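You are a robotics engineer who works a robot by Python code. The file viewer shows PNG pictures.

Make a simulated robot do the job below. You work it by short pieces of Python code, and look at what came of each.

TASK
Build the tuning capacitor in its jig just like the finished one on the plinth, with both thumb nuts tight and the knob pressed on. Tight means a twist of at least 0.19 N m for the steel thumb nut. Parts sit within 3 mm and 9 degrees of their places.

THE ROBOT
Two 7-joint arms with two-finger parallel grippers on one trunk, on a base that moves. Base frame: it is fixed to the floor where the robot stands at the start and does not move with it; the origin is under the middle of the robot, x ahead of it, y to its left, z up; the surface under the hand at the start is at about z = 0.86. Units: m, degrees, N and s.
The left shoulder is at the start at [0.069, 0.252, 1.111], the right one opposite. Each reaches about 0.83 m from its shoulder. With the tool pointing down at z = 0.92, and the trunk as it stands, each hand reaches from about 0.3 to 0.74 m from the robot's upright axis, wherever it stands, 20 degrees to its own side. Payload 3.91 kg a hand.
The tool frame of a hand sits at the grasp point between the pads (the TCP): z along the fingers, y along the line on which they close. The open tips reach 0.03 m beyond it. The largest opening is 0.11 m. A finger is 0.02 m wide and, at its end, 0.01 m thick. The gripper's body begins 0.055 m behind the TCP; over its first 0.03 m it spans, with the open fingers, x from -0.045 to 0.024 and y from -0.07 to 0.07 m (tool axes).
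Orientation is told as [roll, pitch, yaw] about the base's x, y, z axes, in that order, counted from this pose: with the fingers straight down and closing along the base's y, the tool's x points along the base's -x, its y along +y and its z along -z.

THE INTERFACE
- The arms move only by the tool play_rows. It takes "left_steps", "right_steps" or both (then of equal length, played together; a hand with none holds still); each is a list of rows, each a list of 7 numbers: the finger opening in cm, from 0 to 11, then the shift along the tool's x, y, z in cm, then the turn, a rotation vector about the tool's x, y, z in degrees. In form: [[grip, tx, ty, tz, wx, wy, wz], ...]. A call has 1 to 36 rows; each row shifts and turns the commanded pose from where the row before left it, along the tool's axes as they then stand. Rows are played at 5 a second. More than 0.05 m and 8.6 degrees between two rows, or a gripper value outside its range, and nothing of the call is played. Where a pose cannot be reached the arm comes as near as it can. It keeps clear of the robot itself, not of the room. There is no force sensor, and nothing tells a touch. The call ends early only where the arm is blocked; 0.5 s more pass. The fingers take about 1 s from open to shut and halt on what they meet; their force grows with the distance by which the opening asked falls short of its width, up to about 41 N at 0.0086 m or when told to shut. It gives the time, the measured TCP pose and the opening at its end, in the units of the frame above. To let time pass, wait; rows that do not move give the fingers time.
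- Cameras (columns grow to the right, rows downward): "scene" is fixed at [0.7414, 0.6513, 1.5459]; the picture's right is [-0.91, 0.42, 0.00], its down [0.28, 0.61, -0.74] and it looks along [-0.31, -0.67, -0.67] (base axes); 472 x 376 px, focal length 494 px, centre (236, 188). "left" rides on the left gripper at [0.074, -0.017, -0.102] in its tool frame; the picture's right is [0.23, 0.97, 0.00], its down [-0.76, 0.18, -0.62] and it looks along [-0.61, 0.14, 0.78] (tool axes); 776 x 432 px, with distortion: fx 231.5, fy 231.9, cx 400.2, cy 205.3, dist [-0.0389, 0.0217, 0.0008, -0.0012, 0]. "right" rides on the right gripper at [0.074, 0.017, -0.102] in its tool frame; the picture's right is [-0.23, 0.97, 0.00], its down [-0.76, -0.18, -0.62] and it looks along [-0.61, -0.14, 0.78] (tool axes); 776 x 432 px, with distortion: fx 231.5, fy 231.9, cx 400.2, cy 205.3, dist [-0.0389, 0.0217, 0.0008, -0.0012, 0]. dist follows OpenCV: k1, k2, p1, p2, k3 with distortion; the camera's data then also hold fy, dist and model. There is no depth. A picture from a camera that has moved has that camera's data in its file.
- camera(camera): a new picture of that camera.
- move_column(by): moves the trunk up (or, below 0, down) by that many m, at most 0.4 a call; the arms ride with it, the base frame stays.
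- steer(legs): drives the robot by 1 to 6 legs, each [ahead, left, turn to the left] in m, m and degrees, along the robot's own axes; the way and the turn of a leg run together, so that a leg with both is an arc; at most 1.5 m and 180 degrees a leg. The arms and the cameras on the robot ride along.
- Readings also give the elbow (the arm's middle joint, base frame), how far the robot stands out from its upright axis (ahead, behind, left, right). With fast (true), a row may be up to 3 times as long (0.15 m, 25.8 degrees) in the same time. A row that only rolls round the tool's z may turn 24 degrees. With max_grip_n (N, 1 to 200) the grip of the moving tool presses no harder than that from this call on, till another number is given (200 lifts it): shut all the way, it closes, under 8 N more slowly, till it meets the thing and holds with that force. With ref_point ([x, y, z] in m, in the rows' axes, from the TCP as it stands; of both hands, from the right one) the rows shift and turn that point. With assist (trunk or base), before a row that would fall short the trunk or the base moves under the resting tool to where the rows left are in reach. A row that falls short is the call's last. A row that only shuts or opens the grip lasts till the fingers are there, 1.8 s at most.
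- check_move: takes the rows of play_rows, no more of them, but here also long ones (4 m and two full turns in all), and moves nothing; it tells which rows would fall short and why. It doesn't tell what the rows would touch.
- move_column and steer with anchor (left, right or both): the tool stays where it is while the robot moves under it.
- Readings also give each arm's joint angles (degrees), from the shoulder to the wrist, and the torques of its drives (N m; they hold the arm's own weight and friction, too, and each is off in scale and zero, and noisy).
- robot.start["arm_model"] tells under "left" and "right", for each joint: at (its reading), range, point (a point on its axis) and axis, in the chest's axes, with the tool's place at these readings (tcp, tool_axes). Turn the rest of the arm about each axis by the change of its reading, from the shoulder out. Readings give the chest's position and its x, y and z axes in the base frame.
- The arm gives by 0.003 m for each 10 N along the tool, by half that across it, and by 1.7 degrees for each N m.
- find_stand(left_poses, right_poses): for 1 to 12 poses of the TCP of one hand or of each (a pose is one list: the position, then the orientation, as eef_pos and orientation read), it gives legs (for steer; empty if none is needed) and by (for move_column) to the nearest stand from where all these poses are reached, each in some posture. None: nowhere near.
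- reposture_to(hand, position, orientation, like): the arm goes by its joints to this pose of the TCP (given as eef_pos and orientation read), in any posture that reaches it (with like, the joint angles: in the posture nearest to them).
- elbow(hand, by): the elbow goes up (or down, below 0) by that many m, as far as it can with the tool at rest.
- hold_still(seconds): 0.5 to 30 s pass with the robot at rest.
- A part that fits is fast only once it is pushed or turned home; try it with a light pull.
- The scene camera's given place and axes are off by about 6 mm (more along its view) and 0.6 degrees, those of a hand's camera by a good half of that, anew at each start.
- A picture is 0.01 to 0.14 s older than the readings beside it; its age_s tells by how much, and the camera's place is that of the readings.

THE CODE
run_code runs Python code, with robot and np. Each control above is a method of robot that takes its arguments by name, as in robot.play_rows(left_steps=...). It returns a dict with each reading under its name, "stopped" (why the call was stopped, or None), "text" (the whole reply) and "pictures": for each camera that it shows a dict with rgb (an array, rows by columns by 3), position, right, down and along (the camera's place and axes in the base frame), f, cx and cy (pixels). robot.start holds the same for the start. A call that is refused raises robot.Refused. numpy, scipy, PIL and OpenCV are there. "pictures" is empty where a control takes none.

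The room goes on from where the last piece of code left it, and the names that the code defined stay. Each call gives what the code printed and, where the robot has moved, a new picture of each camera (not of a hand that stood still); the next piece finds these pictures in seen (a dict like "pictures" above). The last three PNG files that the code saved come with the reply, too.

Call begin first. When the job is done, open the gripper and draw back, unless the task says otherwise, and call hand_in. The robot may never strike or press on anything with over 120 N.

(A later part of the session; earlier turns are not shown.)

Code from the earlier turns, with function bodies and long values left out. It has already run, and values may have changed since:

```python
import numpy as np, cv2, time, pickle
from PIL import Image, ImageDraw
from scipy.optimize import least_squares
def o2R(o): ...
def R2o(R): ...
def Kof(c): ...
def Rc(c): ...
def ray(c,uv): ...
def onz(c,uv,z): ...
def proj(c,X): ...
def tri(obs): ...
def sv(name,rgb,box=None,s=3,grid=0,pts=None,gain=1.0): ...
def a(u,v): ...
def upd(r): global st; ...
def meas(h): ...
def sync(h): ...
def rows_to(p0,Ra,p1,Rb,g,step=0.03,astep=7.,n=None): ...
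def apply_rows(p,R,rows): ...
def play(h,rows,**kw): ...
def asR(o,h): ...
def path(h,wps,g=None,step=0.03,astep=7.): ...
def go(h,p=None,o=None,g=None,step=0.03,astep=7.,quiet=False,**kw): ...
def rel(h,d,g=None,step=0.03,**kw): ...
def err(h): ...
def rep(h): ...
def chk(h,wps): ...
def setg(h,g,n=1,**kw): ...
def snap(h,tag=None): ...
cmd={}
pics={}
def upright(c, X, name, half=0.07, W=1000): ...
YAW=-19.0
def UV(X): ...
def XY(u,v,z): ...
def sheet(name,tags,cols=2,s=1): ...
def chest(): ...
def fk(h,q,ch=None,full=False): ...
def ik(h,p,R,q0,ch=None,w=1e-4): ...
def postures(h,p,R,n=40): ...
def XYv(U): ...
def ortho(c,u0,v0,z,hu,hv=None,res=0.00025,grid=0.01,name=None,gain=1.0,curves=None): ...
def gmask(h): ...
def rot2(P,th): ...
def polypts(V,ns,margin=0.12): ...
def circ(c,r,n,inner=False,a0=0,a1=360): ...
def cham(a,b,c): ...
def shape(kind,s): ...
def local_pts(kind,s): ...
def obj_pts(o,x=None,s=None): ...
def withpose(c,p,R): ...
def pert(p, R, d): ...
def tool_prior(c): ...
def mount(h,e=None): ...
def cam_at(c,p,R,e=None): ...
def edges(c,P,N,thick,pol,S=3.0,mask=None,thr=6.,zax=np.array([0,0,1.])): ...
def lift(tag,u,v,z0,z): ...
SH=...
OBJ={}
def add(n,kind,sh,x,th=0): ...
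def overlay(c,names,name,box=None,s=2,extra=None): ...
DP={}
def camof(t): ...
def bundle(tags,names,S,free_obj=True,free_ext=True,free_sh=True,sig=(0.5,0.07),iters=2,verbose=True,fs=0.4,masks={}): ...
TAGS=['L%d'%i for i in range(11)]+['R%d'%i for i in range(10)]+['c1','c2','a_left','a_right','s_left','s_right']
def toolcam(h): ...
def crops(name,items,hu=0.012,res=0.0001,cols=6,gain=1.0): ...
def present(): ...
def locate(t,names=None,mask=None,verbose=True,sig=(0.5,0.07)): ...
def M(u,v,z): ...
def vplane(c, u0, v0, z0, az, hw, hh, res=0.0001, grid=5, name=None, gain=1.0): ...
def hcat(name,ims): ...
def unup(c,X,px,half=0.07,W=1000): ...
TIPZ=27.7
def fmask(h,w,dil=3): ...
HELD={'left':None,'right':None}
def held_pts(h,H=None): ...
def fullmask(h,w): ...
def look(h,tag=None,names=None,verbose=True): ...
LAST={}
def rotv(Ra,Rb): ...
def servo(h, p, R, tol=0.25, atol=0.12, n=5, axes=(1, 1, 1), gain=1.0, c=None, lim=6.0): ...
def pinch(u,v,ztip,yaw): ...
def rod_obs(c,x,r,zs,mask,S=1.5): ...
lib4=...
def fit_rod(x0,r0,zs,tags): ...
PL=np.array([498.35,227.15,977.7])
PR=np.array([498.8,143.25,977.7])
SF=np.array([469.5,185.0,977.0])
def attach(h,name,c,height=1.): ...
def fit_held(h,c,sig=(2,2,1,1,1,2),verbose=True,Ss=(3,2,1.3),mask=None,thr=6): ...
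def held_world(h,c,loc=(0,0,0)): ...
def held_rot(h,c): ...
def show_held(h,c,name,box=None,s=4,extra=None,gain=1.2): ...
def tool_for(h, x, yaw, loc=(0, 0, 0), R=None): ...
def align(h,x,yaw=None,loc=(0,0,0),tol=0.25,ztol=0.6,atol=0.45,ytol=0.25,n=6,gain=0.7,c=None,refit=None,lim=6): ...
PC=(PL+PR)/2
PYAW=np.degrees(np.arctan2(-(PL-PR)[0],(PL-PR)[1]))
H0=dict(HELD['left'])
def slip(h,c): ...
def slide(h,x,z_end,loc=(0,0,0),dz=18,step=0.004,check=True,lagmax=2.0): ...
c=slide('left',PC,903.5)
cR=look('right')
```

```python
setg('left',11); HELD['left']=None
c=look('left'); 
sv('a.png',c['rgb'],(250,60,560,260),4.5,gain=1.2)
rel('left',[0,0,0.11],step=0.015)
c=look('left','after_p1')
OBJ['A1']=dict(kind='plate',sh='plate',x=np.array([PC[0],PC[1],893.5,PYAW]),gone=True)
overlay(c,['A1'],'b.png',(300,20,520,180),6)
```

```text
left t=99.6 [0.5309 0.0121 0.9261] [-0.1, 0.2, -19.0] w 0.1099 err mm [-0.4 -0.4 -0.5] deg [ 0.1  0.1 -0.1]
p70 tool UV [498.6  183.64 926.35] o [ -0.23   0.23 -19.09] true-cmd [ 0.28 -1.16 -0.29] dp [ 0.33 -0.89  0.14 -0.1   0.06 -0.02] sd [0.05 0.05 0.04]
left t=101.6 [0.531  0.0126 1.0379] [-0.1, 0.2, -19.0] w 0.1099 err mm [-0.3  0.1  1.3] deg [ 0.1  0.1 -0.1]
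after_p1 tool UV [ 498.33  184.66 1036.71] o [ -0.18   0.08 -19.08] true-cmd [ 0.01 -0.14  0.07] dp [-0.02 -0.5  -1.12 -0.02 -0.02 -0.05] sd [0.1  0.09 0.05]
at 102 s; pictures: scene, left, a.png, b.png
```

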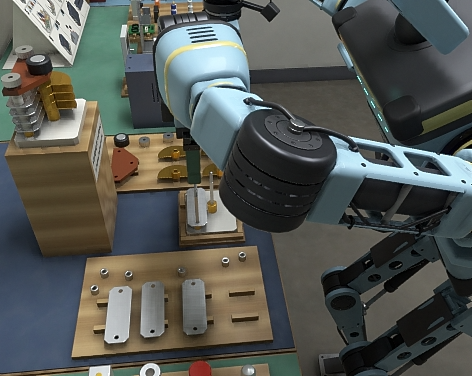

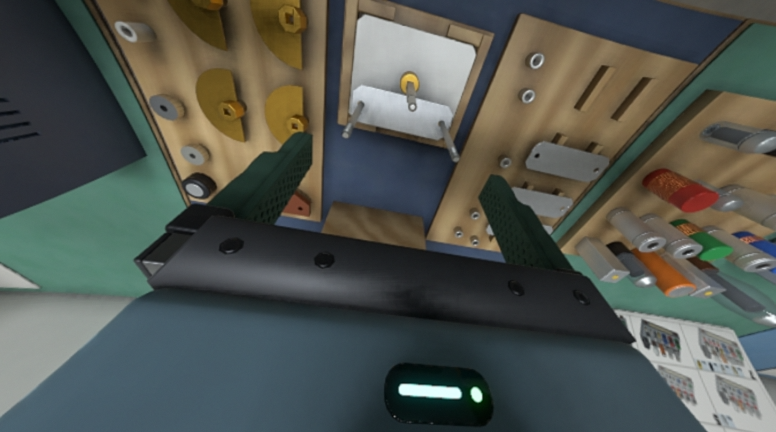

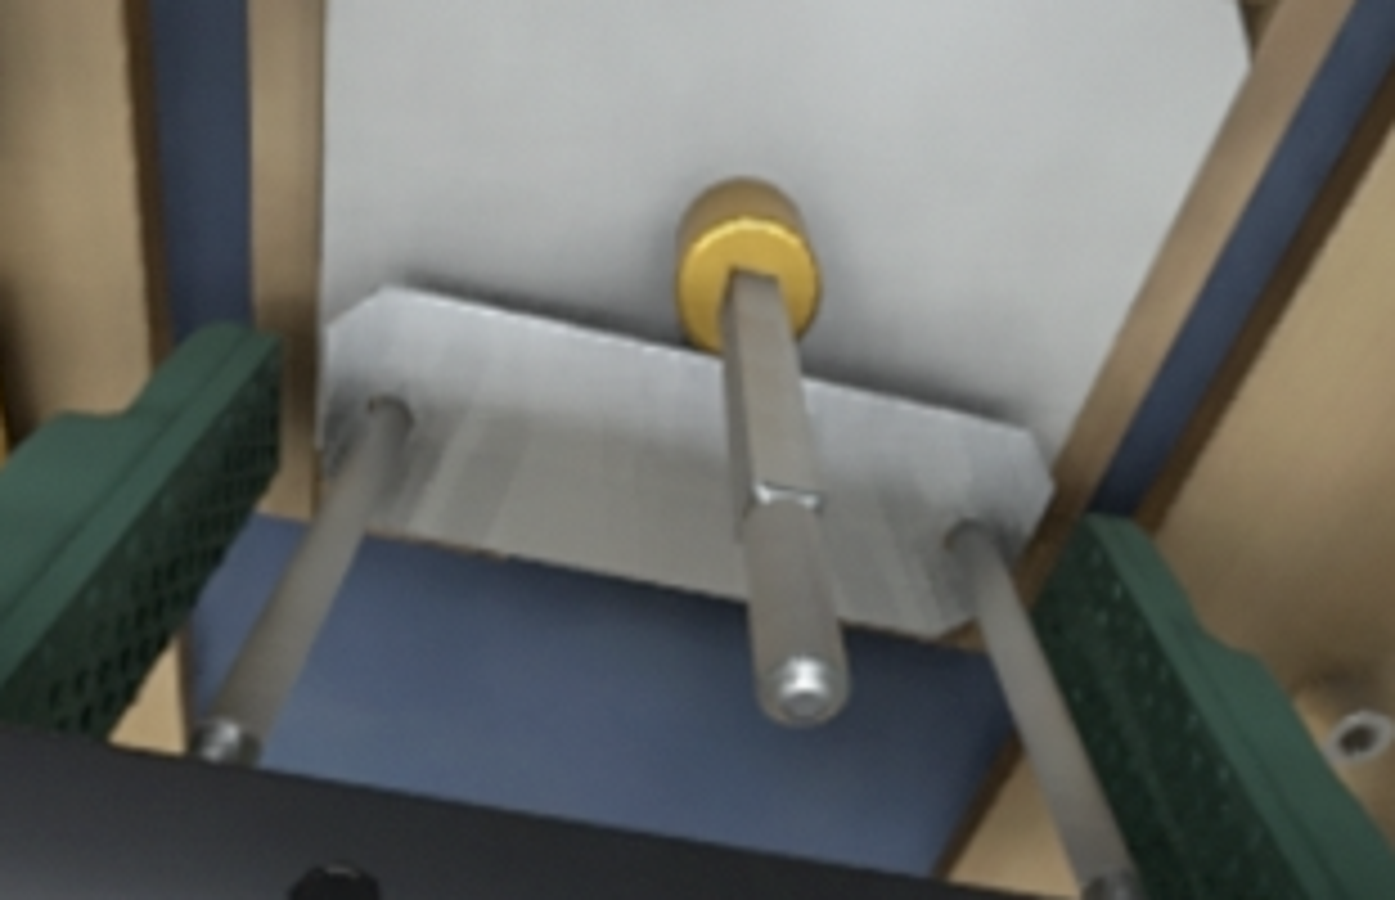

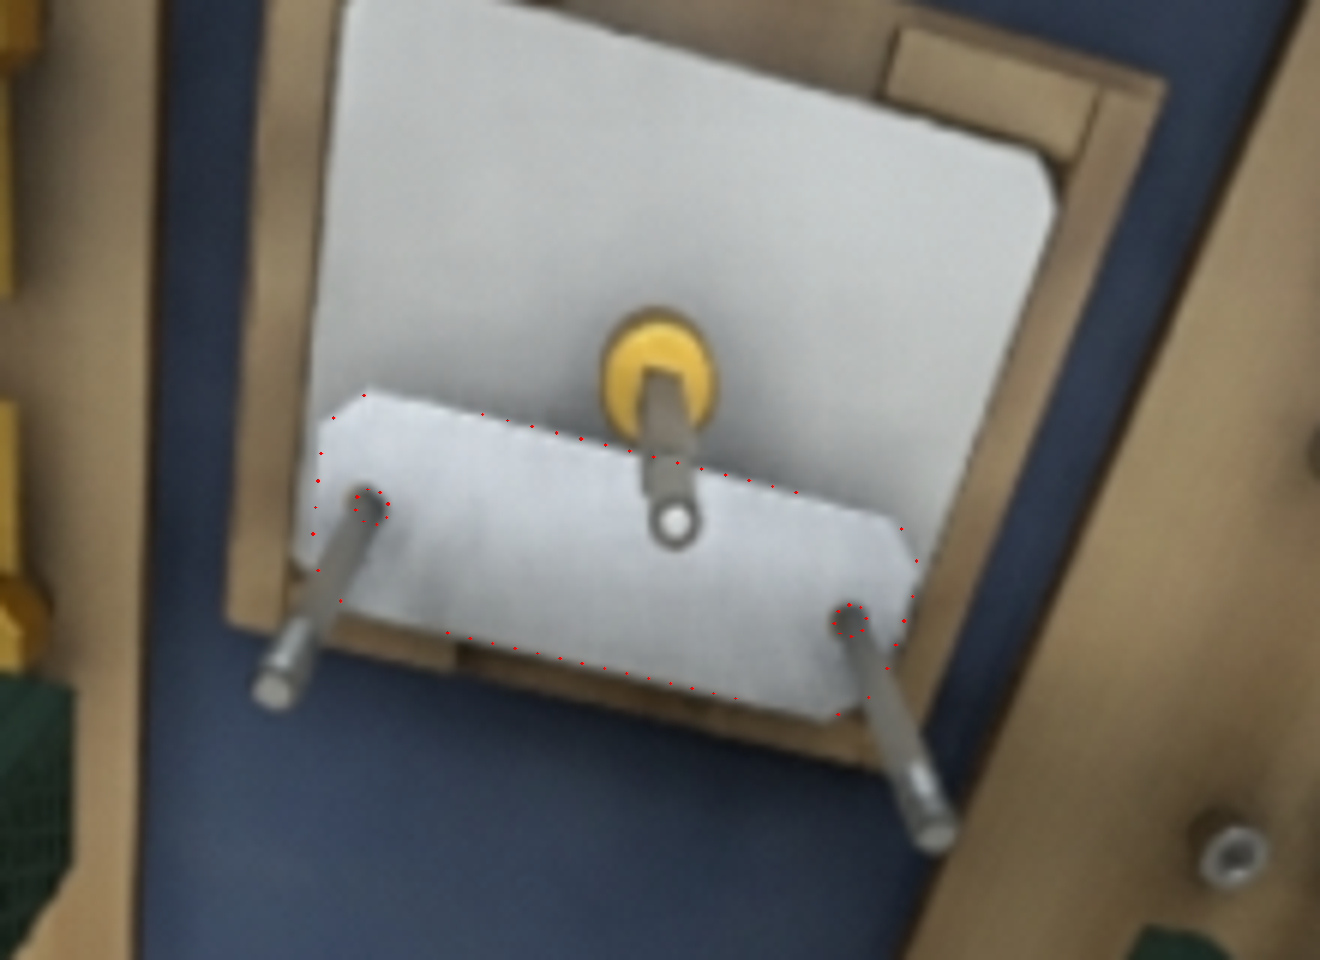

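```python
lib9=r'''
def fit_obj(name,cs,free=(0,1,2,3),Ss=(2.5,1.5,1.2),verbose=True):
    o=OBJ[name]; x=o['x'].copy(); free=list(free)
    for S_ in Ss:
        ob=[]
        for c in cs:
            P,N,T,pl=obj_pts(o,x); ok,m,n2,w=edges(withpose(pics[c['tag']],c['position'],Rc(c)),P,N,T,pl,S_,fmask(c['cam'],c[c['cam']+'_w']*1000,2)); ob.append((c,ok,m,n2,w))
        def f(d):
            y=x.copy(); y[free]+=d; P=obj_pts(o,y)[0]
            return np.concatenate([(np.sum((proj(c,P)-m)*n2,1)*w)[ok] for c,ok,m,n2,w in ob]+[d*0.02])
        s=least_squares(f,np.zeros(len(free)),loss='cauchy',f_scale=S_/4); x[free]+=s.x
    if verbose: print(name,'fit',x.round(2),'moved',(x-o['x']).round(2),'n',len(s.fun),'med',np.median(np.abs(s.fun)).round(2))
    o['x']=x; return x
def pick(h,name,ztip,yaw,gopen,gclose,force,height,zhover=None,off=(0,0),lift=30,zsafe=1010):
    x=OBJ[name]['x']; u,v=x[0]+off[0],x[1]+off[1]; zhover=zhover or x[2]+8
    p,R=pinch(u,v,zsafe,YAW+yaw); go(h,p,R,g=gopen,quiet=True)
    p,R=pinch(u,v,zhover,YAW+yaw); go(h,p,R,step=0.02,quiet=True)
    c=align(h,[u,v,zhover],yaw,tol=0.6,ztol=1.0,n=3,ytol=0.4)
    rel(h,M(0,0,ztip-zhover+c['e'][2]*0.7),step=0.005,quiet=True)
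    c=align(h,[u,v,ztip],yaw,tol=0.45,ztol=0.7,n=3,ytol=0.4)
    setg(h,gclose,max_grip_n=force)
    c=look(h,names=[n for n in present() if n!=name]); attach(h,name,c,height); print('attached',HELD[h]['t'].round(2))
    rel(h,M(0,0,lift),step=0.006,quiet=True)
    return look(h)
def tool_ortho(h,c,z,name=None,hu=14,res=0.04,center=(0,0),gain=1.3,marks=()):
    # picture rectified on the tool-frame plane z (mm): up = -x, left = +y
    t,Mx=mount(h); tc=withpose(c,t,Mx); g=np.arange(-hu,hu,res); Y,X=np.meshgrid(center[1]-g,center[0]+g)
    uv=proj(tc,np.stack([X,Y,X*0+z],-1).reshape(-1,3)/1000).reshape(X.shape+(2,)).astype(np.float32)
    a=cv2.remap(c['rgb'],uv[...,0],uv[...,1],cv2.INTER_CUBIC); im=Image.fromarray((255*(a/255.)**(1/gain)).astype(np.uint8)); d=ImageDraw.Draw(im)
    for P in marks:
        px=(center[1]-P[1]+hu)/res; py=(P[0]-center[0]+hu)/res; d.ellipse([px-1.5,py-1.5,px+1.5,py+1.5],fill=(255,0,0))
    if name: im.save(name)
    return im
def held_view(h,c,name=None,hu=14,res=0.04,**kw):
    H=HELD[h]; return tool_ortho(h,c,H['t'][2],name,hu,res,H['t'][:2],marks=list(held_pts(h)[0]*1000)+[H['t']],**kw)
'''
open('lib9.py','w').write(lib9); exec(lib9)
c70=camof('p70'); c70['tag']='p70'
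fit_obj('A1',[c,c70])
go('right',M(410,-30,1100),-19,quiet=True)
c=pick('left','S1',873.8,0,2.4,0.4,12,12.4)
held_view('left',c,'a.png')
fit_held('left',c,(1,1,0.05,0.05,0.05,0.05),Ss=(2,1.3))
held_view('left',c,'b.png')
```

```text
A1 fit [498.38 184.61 895.48   0.3 ] moved [-0.19 -0.59  1.98 -0.  ] n 98 med 0.18
  align p72 err [0.12 0.55 2.1 ] ang [0.24 0.02 0.06]
  align p73 err [ 0.22 -0.72  0.01] ang [ 0.25 -0.04  0.04]
  align p74 err [-0.68  0.45 -0.07] ang [ 0.24 -0.05  0.05]
  align p75 err [ 0.43  0.48 -0.01] ang [ 0.22 -0.02  0.06]
  align p76 err [ 0.51 -0.49 -1.34] ang [ 0.22 -0.01  0.07]
  align p77 err [ 0.57  0.68 -0.33] ang [ 0.23 -0.    0.1 ]
  align p78 err [ 0.34 -0.12  0.59] ang [ 0.26 -0.05  0.12]
left t=111.0 [0.5296 0.1436 0.9019] [-0.2, 0.0, -19.1] w 0.0123 err mm [-0.3  0.3  0.1] deg [-0.2  0.1 -0.1]
p79 tool UV [453.7  307.73 901.13] o [ -0.27  -0.04 -19.1 ] true-cmd [-0.67 -0.25 -0.63] dp [-0.36  0.14 -1.01 -0.05 -0.02  0.02] sd [0.09 0.07 0.09]
attached [-0.14  0.77 19.64]
p80 tool UV [454.68 307.73 932.15] o [ -0.27  -0.02 -19.04] true-cmd [ 0.31 -0.25  0.39] dp [ 0.14 -0.62 -0.89 -0.06  0.01  0.05] sd [0.09 0.07 0.06]
held t [-0.99  1.37 19.63] d [-0.85  0.6  -0.   -0.   -0.    0.  ] n 8 med 0.21 sd [0.28 0.42 0.05 0.05 0.05 0.05]
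at 112 s; pictures: scene, right, left, a.png, b.png
```

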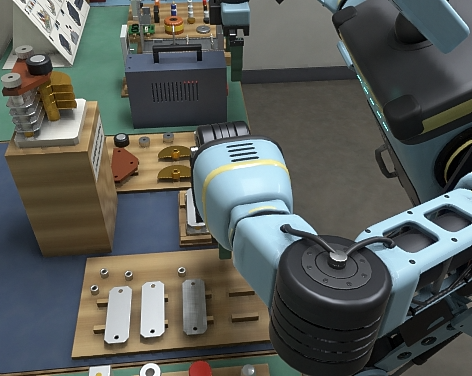

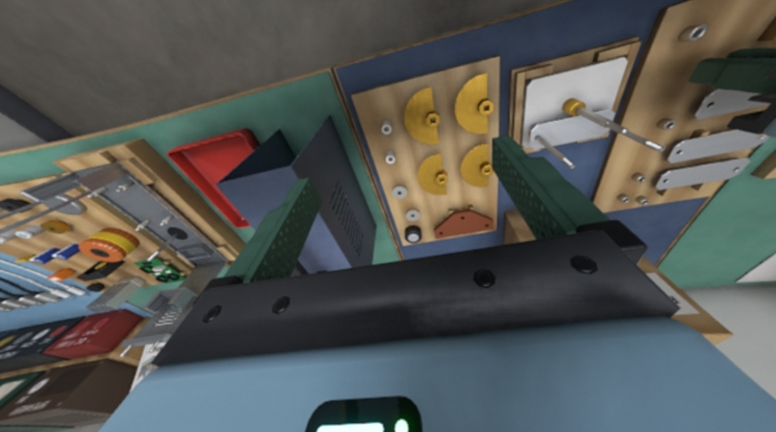

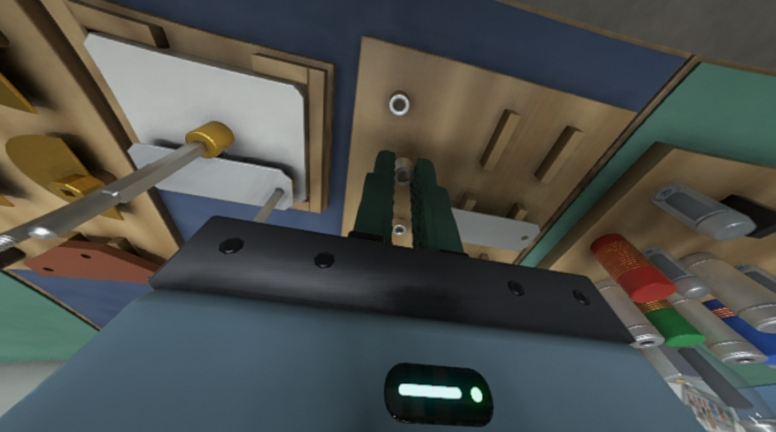

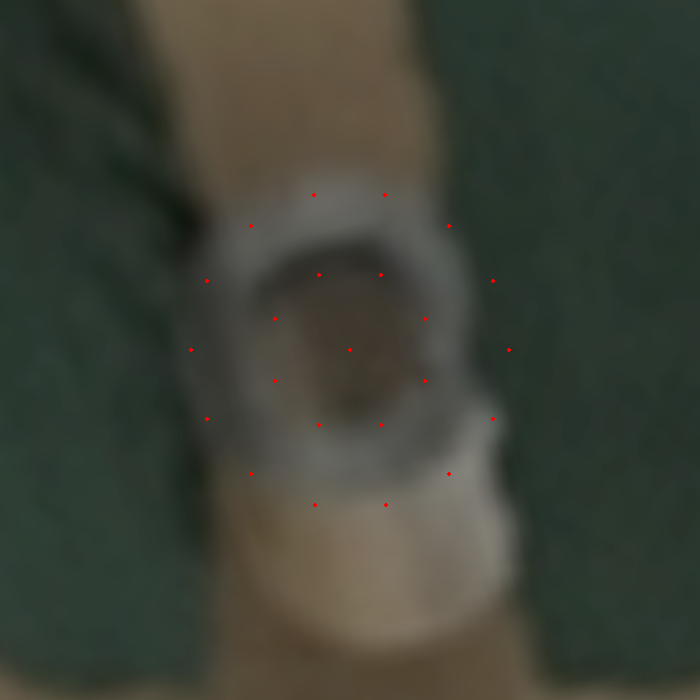

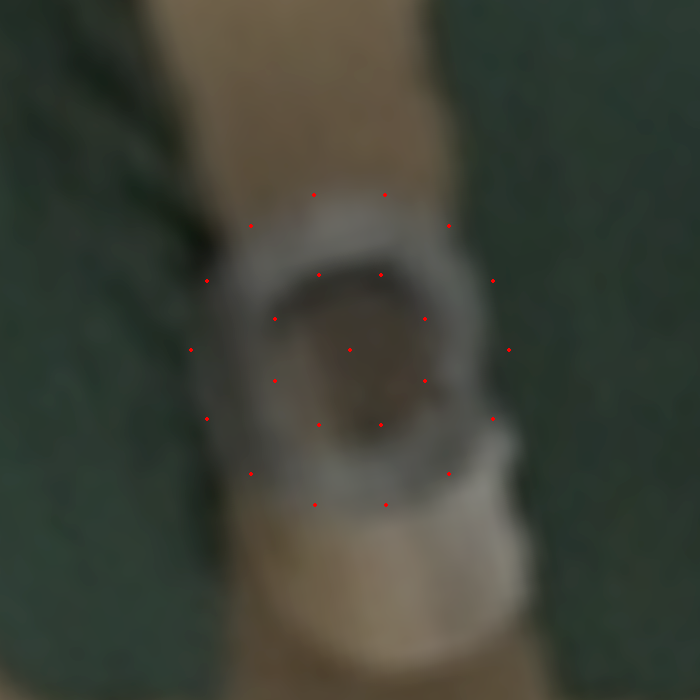

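```python
for i in range(6): OBJ['S%d'%i]['ztrue']=882.6
HELD['left']['t']=np.array([-0.25,1.0,18.5]); HELD['left']['h']=12.6
def bring(h,post,yaw=0,zsafe=1000,clear=3.5,ytol=0.25):
    hh=HELD[h]['h']; loc=(0,0,-hh); cur=held_world(h,LAST[h],loc)
    p,R=tool_for(h,[cur[0],cur[1],zsafe],yaw,loc,R=cmd[h][1]); go(h,p,R,quiet=True)
    p,R=tool_for(h,[post[0],post[1],zsafe],yaw,loc); go(h,p,R,quiet=True)
    p,R=tool_for(h,[post[0],post[1],post[2]+clear+1],yaw,loc); go(h,p,R,step=0.008,quiet=True)
    return align(h,[post[0],post[1],post[2]+clear-1.5],yaw,loc,tol=0.3,ytol=ytol)
c=bring('left',PL,0,ytol=1)
held_view('left',c,'a.png',hu=25,res=0.06)
rel('left',[0,0,-0.007],step=0.002)
c=look('left'); print(held_world('left',c,(0,0,-12.6))-PL)
held_view('left',c,'b.png',hu=25,res=0.06)
```

```text
align p81 err [-0.91 -0.45 -2.06] ang [-0.05  0.07 -0.04]
  align p82 err [ 0.25 -0.59 -0.75] ang [-0.02  0.06 -0.06]
  align p83 err [-0.62  0.51 -0.68] ang [-0.03  0.06 -0.06]
  align p84 err [0.32 0.53 0.38] ang [-0.04  0.04 -0.05]
  align p85 err [ 0.23 -0.41 -0.25] ang [-0.01  0.06 -0.06]
  align p86 err [ 0.17 -0.17  0.05] ang [-0.02  0.06 -0.06]
left t=119.5 [0.544  0.052  1.0046] [-0.2, 0.0, -19.1] w 0.0123 err mm [-0.   0.4  0.6] deg [0.1 0.  0.1]
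p87 tool UV [ 498.12  226.06 1003.92] o [ -0.24  -0.09 -19.08] true-cmd [ 0.55  0.11 -0.03] dp [-0.01 -0.14 -0.75 -0.04 -0.01 -0.02] sd [0.08 0.07 0.05]
[ 0.0646 -0.1626 -4.8822]
at 120 s; pictures: scene, left, a.png, b.png
```

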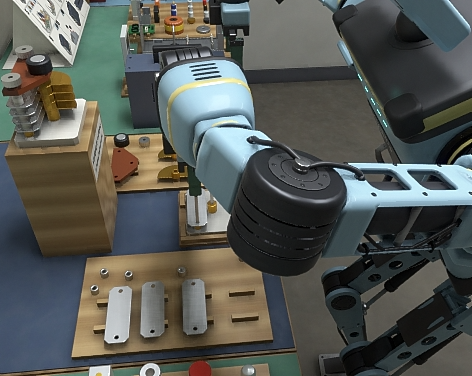

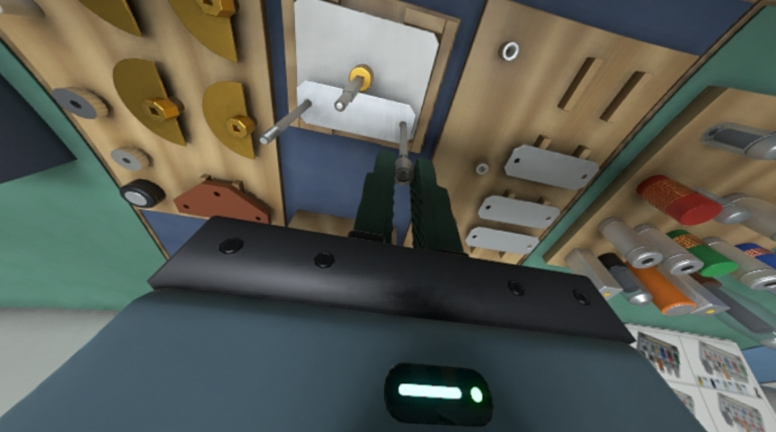

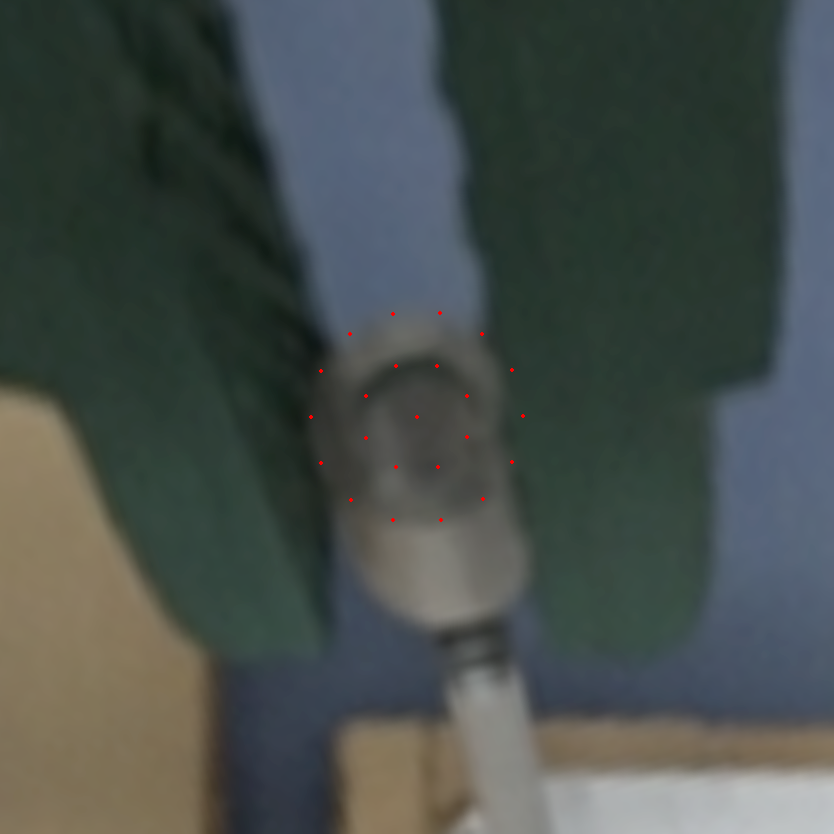

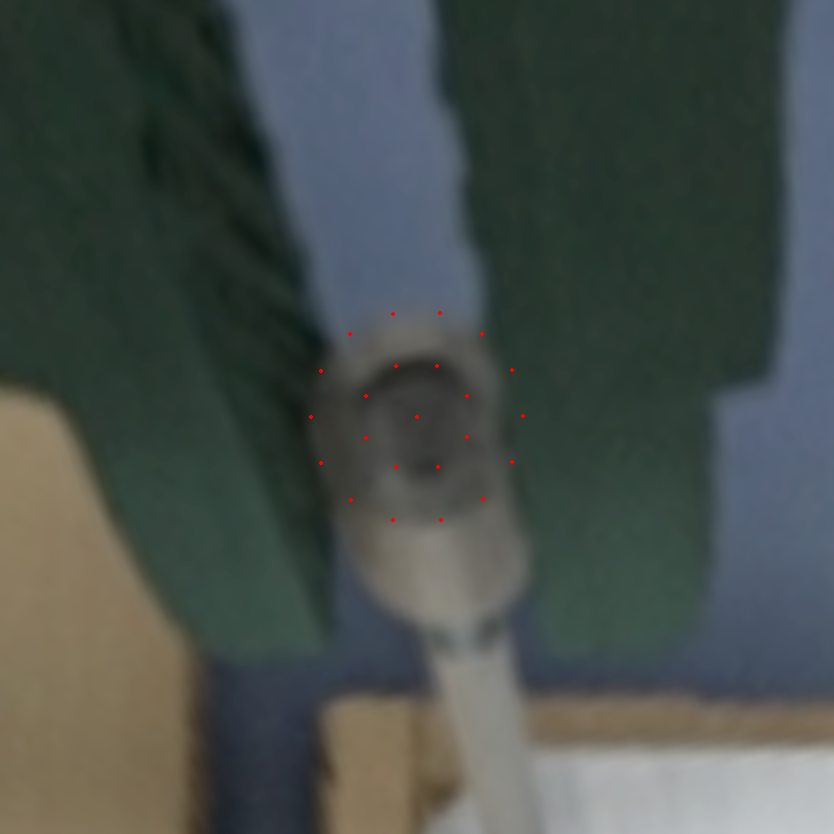

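```python
c=slide('left',PL,896.3,loc=(0,0,-12.6),check=False,dz=20)
i1=held_view('left',c,None,hu=25,res=0.07)
setg('left',2.2); HELD['left']=None
c=look('left'); i2=tool_ortho('left',c,18.5,None,25,0.07)
hcat('a.png',[i1,i2])
rel('left',[0,0,0.11],step=0.015)
c=pick('left','S0',874.0,0,2.4,0.4,12,12.6)
HELD['left']['t'][2]-=1.1; HELD['left']['t'][1]=1.0
held_view('left',c,'b.png')
```

```text
slide p88 xy err [ 0.07 -0.36] z 952.9 lag 0.0 true-cmd [0.5 0.5 0. ] slip [0. 0. 0. 0. 0. 0.]
  slide p89 xy err [-0.04  0.04] z 933.1 lag 0.2 true-cmd [0.6 0.3 0.2] slip [0. 0. 0. 0. 0. 0.]
  slide p90 xy err [-0.01  0.62] z 913.3 lag 0.3 true-cmd [ 0.6 -0.3  0.5] slip [0. 0. 0. 0. 0. 0.]
  slide p91 xy err [0.54 0.3 ] z 895.9 lag -0.4 true-cmd [ 0.  -0.2  0. ] slip [0. 0. 0. 0. 0. 0.]
left t=126.2 [0.5444 0.0517 0.9272] [-0.2, 0.0, -19.1] w 0.0223 err mm [ 0.3 -0.2  0.3] deg [0.1 0.  0.1]
p92 tool UV [497.53 225.96 926.89] o [ -0.28   0.03 -19.11] true-cmd [-0.01 -0.22 -0.03] dp [ 0.51 -0.2  -0.3  -0.05  0.05  0.02] sd [0.05 0.05 0.04]
left t=128.2 [0.5443 0.0515 1.0358] [-0.2, 0.0, -19.1] w 0.0223 err mm [ 0.2 -0.4 -1.1] deg [0.1 0.  0.1]
  align p93 err [-0.55  1.48  0.88] ang [ 0.14 -0.09  0.18]
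  align p94 err [-0.18 -0.63 -0.15] ang [ 0.15 -0.06  0.11]
  align p95 err [-0.25 -0.54 -0.29] ang [ 0.14 -0.07  0.13]
  align p96 err [0.78 0.08 0.59] ang [ 0.18 -0.04  0.21]
  align p97 err [0.89 0.19 0.43] ang [ 0.22 -0.01  0.17]
  align p98 err [-0.35  0.28 -0.58] ang [ 0.26 -0.07  0.08]
left t=135.1 [0.4987 0.1439 0.9027] [-0.1, 0.0, -19.1] w 0.0121 err mm [ 0.3 -0.4 -0. ] deg [-0.1  0.  -0.1]
p99 tool UV [424.75 298.38 902.44] o [ -0.18  -0.07 -19.19] true-cmd [ 0.46 -0.35 -0.28] dp [-0.34 -0.1  -0.83 -0.13 -0.02 -0.04] sd [0.21 0.18 0.12]
attached [ 1.14  0.38 20.82]
p100 tool UV [424.52 298.31 932.96] o [ -0.17  -0.01 -19.12] true-cmd [ 0.23 -0.42  0.24] dp [-0.47 -0.52 -0.56 -0.06  0.04 -0.01] sd [0.15 0.11 0.1 ]
at 136 s; pictures: scene, left, a.png, b.png
```

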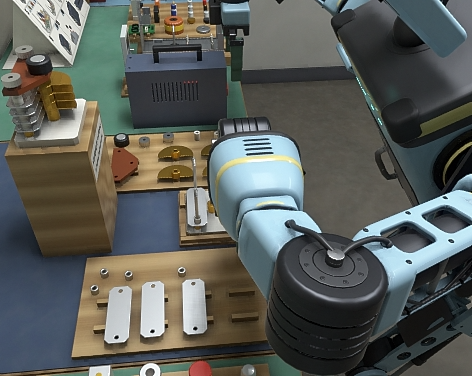

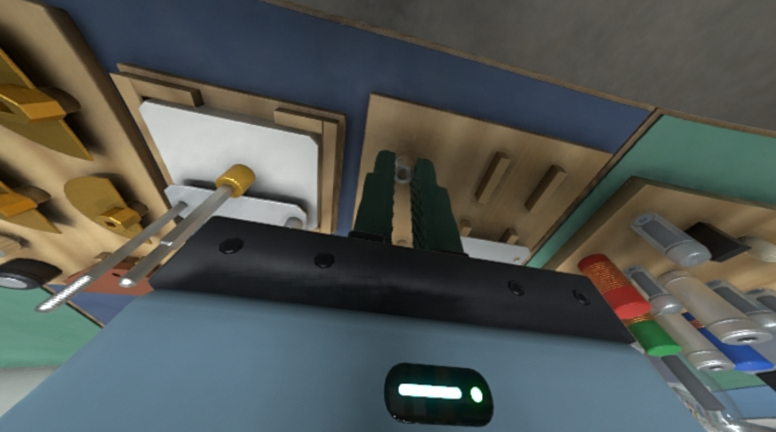

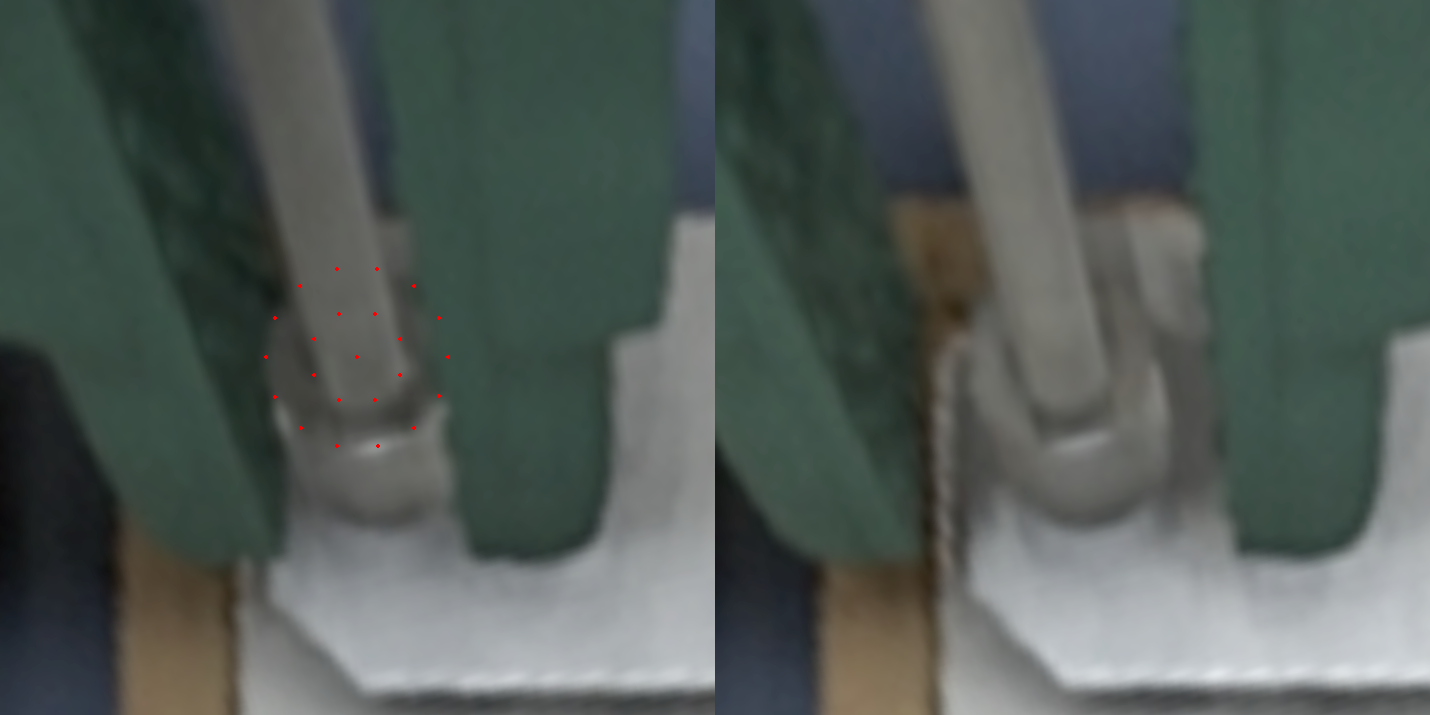

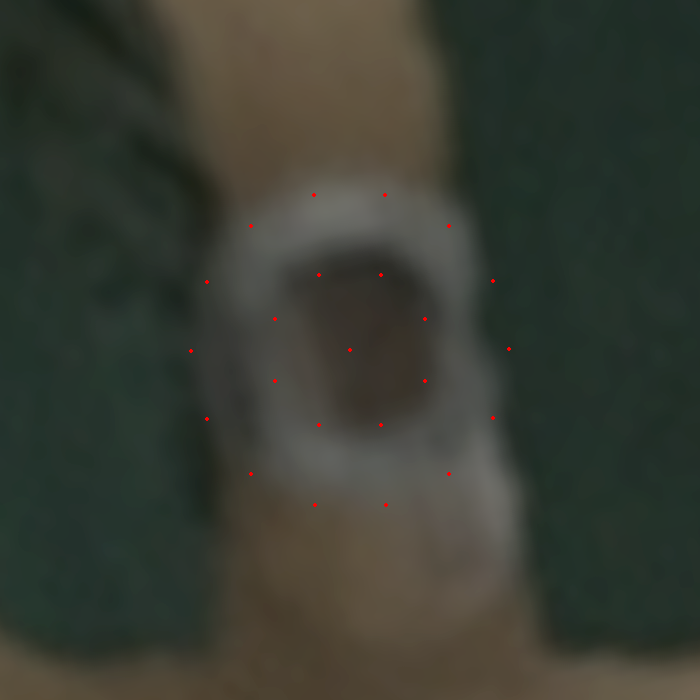

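```python
HELD['left']['t'][:2]=[0.7,0.75]
def put_ring(h,post,zend,yaw=0,gopen=2.2,name='a.png',dz=20,up=True):
    hh=HELD[h]['h']; loc=(0,0,-hh); zt=HELD[h]['t'][2]
    c=bring(h,post,yaw,ytol=1); i0=held_view(h,c,None,hu=20,res=0.08)
    z0=held_world(h,c,loc)[2]
    rel(h,[0,0,-0.007],step=0.002,quiet=True)
    c=look(h,verbose=False); e=held_world(h,c,loc)-post; lag=held_world(h,c,loc)[2]-(z0-7); print('entered',e.round(2),'lag %.1f'%lag)
    i1=held_view(h,c,None,hu=20,res=0.08)
    g=lambda im:cv2.GaussianBlur(np.array(im.convert('L')).astype(np.float32),(0,0),3)
    A,B=g(i0),g(i1); res=cv2.matchTemplate(B[110:390,170:330],A[160:340,190:310],cv2.TM_CCOEFF_NORMED); _,mx,_,lc=cv2.minMaxLoc(res)
    sh=np.array([lc[0]-20,lc[1]-50])*0.08; print('in-hand shift',sh,'ncc %.2f'%mx)
    if lag>1.6 or np.abs(sh).max()>0.7:
        hcat(name,[i0,i1]); raise RuntimeError('check entry')
    c=slide(h,post,zend,loc=loc,check=False,dz=dz)
    i2=held_view(h,c,None,hu=20,res=0.08); hcat(name,[i0,i1,i2])
    if c.get('blocked'): raise RuntimeError('blocked')
    setg(h,gopen); HELD[h]=None
    if up: rel(h,M(0,0,1012+TIPZ-UV(cmd[h][0])[2]*1000),step=0.015)
go('right',M(400,-50,1100),-19,quiet=True)
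put_ring('left',PR,896.3)
c=look('left'); sv('b.png',c['rgb'],(330,30,600,200),5,gain=1.2)
```

```text
align p101 err [-1.06 -0.86 -3.2 ] ang [-0.03 -0.02 -0.01]
  align p102 err [ 0.05  0.34 -0.39] ang [-0.02 -0.05 -0.02]
  align p103 err [ 0.11  0.16 -0.42] ang [ 0.   -0.04 -0.01]
entered [-0.21  0.36 -5.4 ] lag -0.8
in-hand shift [0.08 0.08] ncc 0.94
  slide p105 xy err [0.48 0.71] z 953.4 lag 1.1 true-cmd [ 0.2 -0.2  0.7] slip [0. 0. 0. 0. 0. 0.]
  slide p106 xy err [-0.09  0.21] z 933.2 lag -0.2 true-cmd [ 0.5 -0.   0.5] slip [0. 0. 0. 0. 0. 0.]
  slide p107 xy err [0.31 0.94] z 913.9 lag 0.7 true-cmd [ 0.2 -0.8  1.2] slip [0. 0. 0. 0. 0. 0.]
  slide p108 xy err [0.4 0.3] z 896.5 lag 0.2 true-cmd [-0.1 -0.7  1.4] slip [0. 0. 0. 0. 0. 0.]
left t=149.6 [ 0.518  -0.027   0.9291] [-0.1, 0.0, -19.1] w 0.0223 err mm [-0.6  0.4  1.7] deg [0.1 0.  0.1]
left t=151.7 [ 0.5194 -0.0275  1.0394] [-0.1, 0.1, -19.1] w 0.0223 err mm [ 0.8 -0.1 -0.3] deg [0.1 0.1 0.1]
p109 tool UV [ 498.96  143.7  1041.27] o [ -0.21   0.   -19.18] true-cmd [-0.25  0.75  1.57] dp [-0.25  0.51  0.97 -0.12 -0.03 -0.09] sd [0.1  0.09 0.07]
at 152 s; pictures: scene, right, left, a.png, b.png
```

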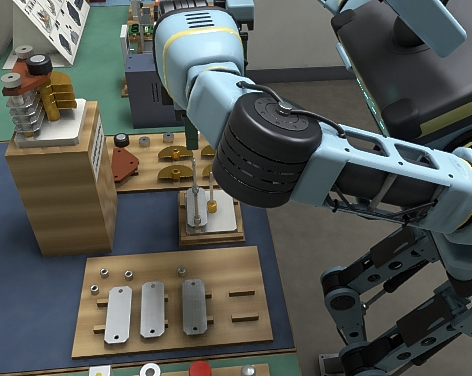

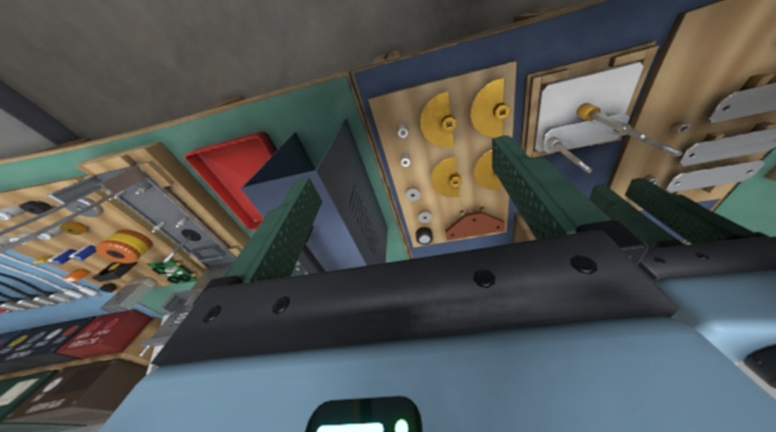

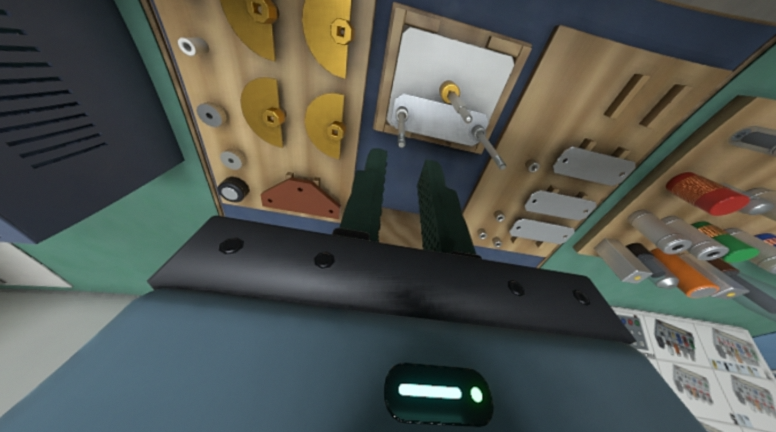

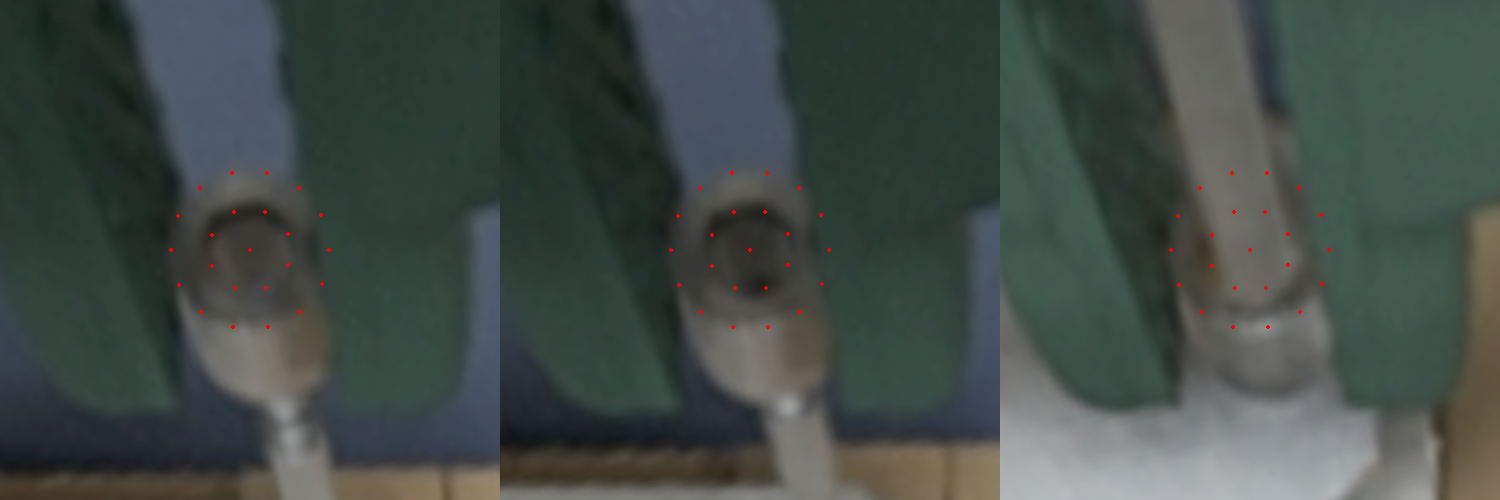

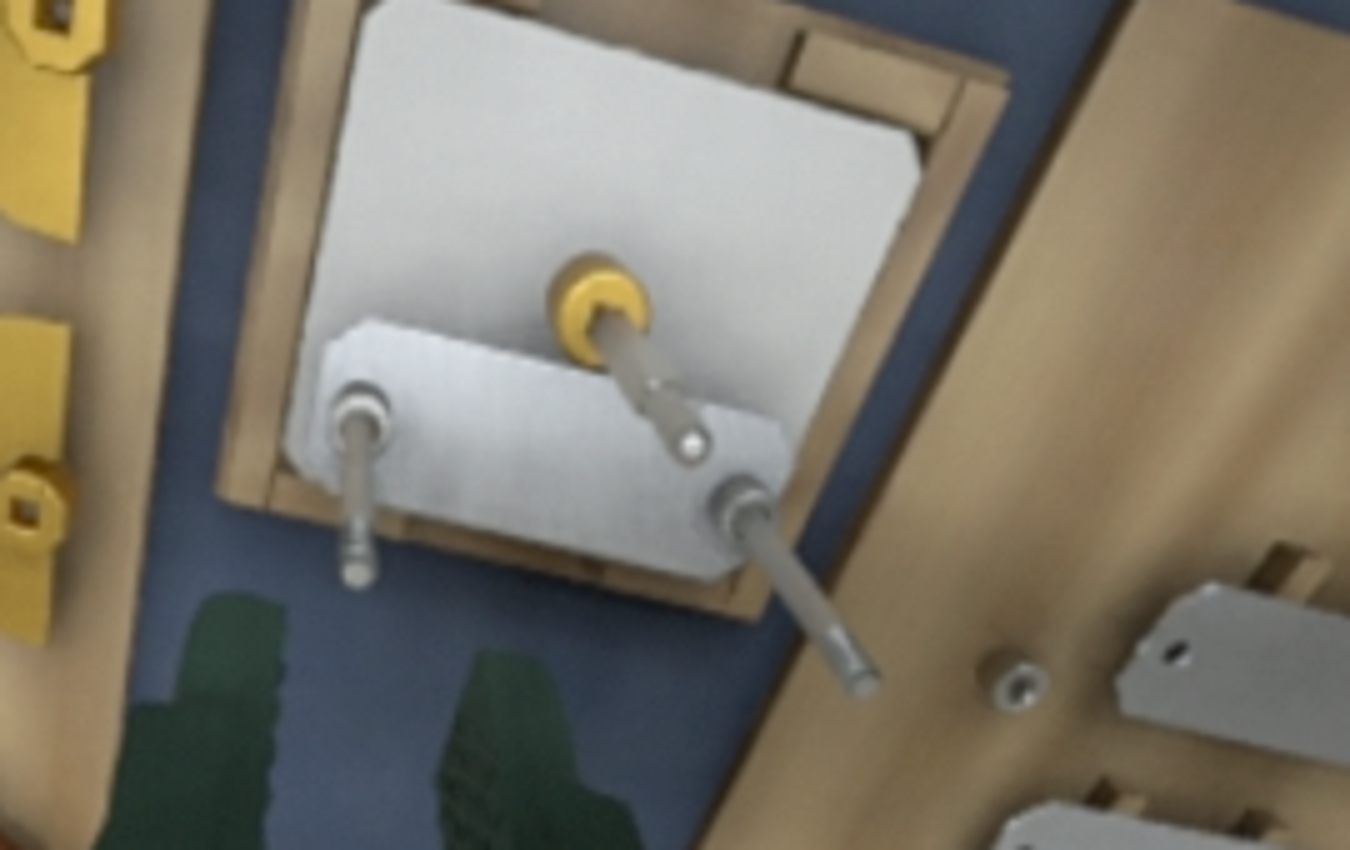

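```python
go('left',M(430,440,1090),-19,g=11,quiet=True)
go('right',M(450,60,1010),-19,g=3.0)
c=look('right','v0')
items=[(t,*OBJ[n]['x'][:2],894.5) for n in('V0','V1','V2','V3') for t in('v0','c2','R0','R2','L7','R6')]
crops('a.png',items,hu=0.0125,res=0.0001)
```

```text
right t=156.1 [ 0.4466 -0.0892  1.0096] [0.2, -0.1, -19.0] w 0.0299 err mm [ 1.6  0.6 -0.4] deg [ 0.2 -0.2  0. ]
v0 tool UV [ 449.78   61.13 1009.52] o [  0.02   0.06 -18.94] true-cmd [-0.22  1.13 -0.48] dp [-0.65  0.59 -0.   -0.06  0.16  0.07] sd [0.1  0.13 0.09]
at 156 s; pictures: scene, right, left, a.png
```

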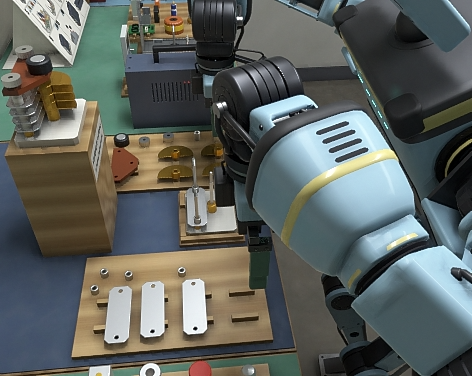

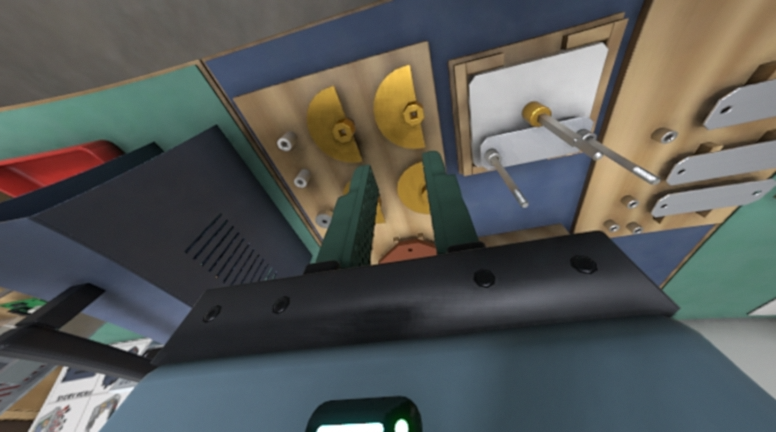

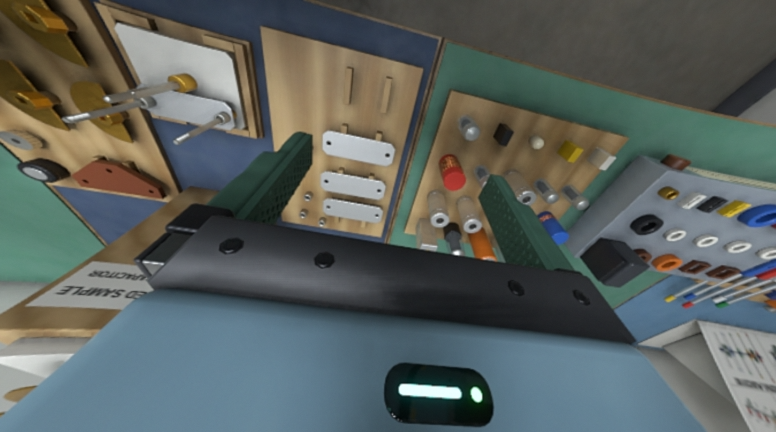

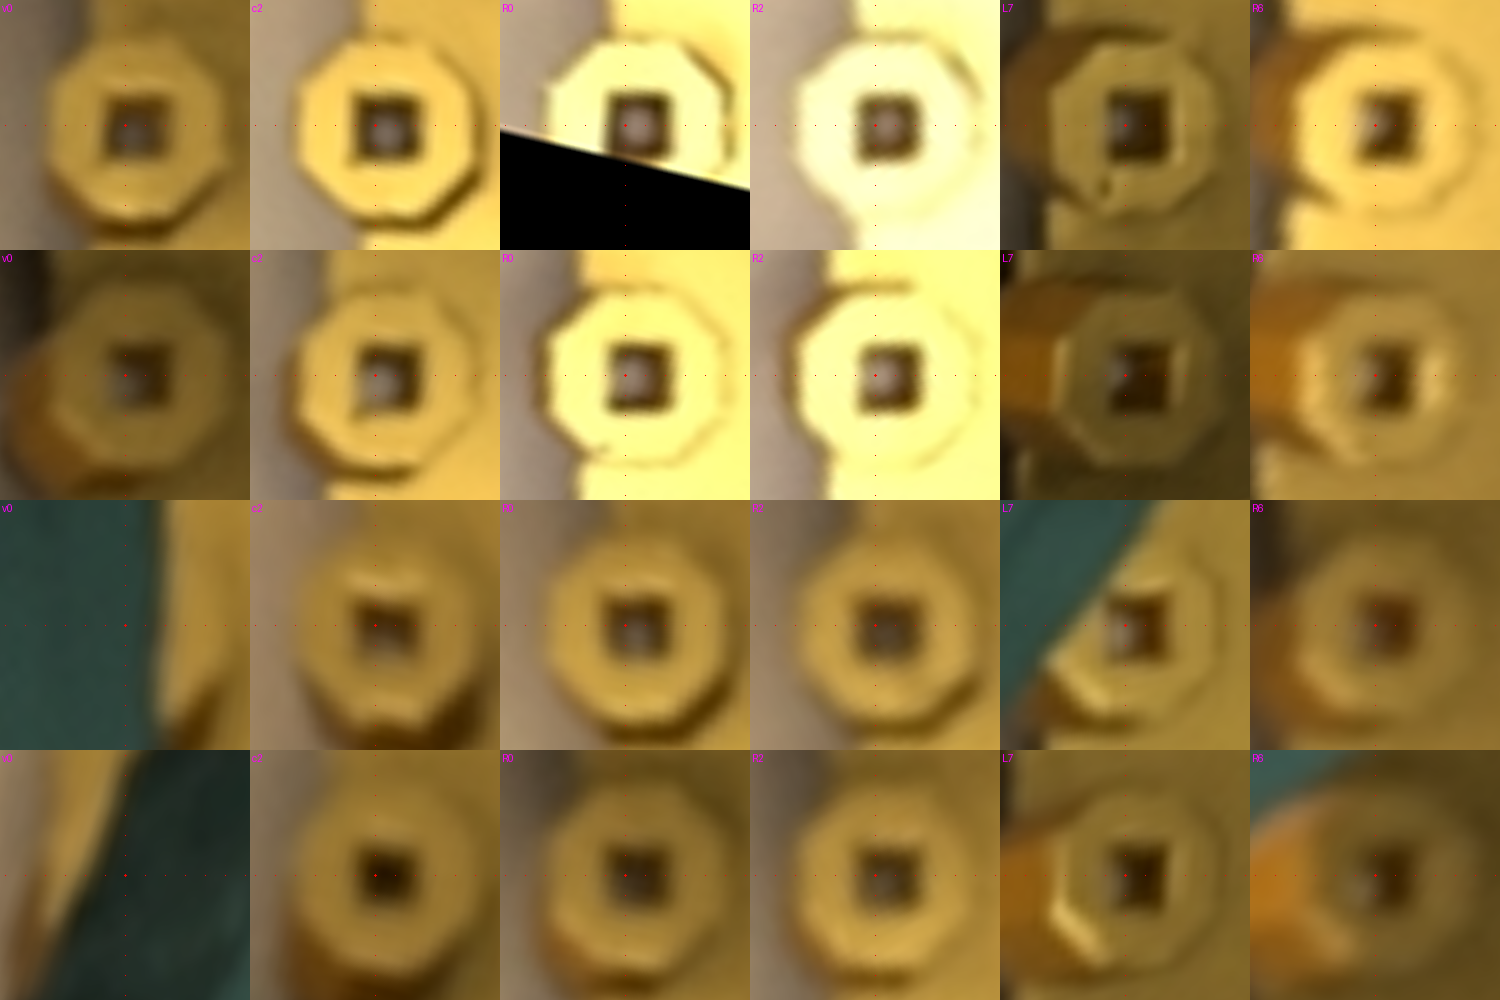

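```python
lib4=lib4.replace("    if kind=='ring':","""    if kind=='vane2':
        a=circ((0,s[2]),s[0],24,False,185,355); u=np.r_[np.linspace(-35,-16,5),np.linspace(16,35,5)]
        q,n=polypts([(-s[4],-s[4]),(s[4],-s[4]),(s[4],s[4]),(-s[4],s[4])],[3,3,3,3],0.27)
        return [(*a,-s[3],0,0),(np.c_[u,u*0+s[1]],np.tile([0,1.],(10,1)),-s[3],0,0),(q,-n,0,0,1)]
    if kind=='ring':""")
open('lib4.py','w').write(lib4); exec(lib4)
SH['vane2']=np.array([38.03,4.5,1.25,13.0,3.4])
for i in range(4):
    o=OBJ['V%d'%i]; o['kind']='vane2'; o['sh']='vane2'; o['x']=o['x']+[0,-1.25,13,0]
saveDP={k:v.copy() for k,v in DP.items()}
for S_ in(1.5,1.2): bundle(TAGS,['V0','V1','V2','V3'],S_,True,False,True,sig=(1e-4,1e-5),fs=0.3) if False else None
cs=[]
for t in TAGS+['v0']:
    cc=camof(t); cc['tag']=t; cs.append(cc)
def fit_shape(sh,names,cs,Ss=(1.5,1.2)):
    for S_ in Ss:
        ob=[]
        for c in cs:
            for n in names:
                P,N,T,pl=obj_pts(OBJ[n]); ok,m,n2,w=edges(withpose(pics[c['tag']],c['position'],Rc(c)),P,N,T,pl,S_,fmask(c['cam'],c[c['cam']+'_w']*1000,2)); ob.append((c,n,ok,m,n2,w))
        k=len(SH[sh])
        def f(d):
            Ps={n:obj_pts(OBJ[n],OBJ[n]['x']+d[k+4*i:k+4*i+4],SH[sh]+d[:k])[0] for i,n in enumerate(names)}
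            return np.concatenate([(np.sum((proj(c,Ps[n])-m)*n2,1)*w)[ok] for c,n,ok,m,n2,w in ob]+[d*0.02])
        s=least_squares(f,np.zeros(k+4*len(names)),loss='cauchy',f_scale=0.3); SH[sh]=SH[sh]+s.x[:k]
        for i,n in enumerate(names): OBJ[n]['x']=OBJ[n]['x']+s.x[k+4*i:k+4*i+4]
    print(sh,SH[sh].round(2)); [print(n,OBJ[n]['x'].round(2)) for n in names]
fit_shape('vane2',['V0','V1','V2','V3'],cs)
```

```text
vane2 [38.03  4.62  1.35 12.87  3.2 ]
V0 [444.88  75.76 894.45   0.37]
V1 [445.24   7.7  894.36   0.21]
V2 [536.9   76.03 894.17   0.14]
V3 [537.25   7.92 894.     0.23]
at 156 s; pictures: none, as the robot has not moved
```

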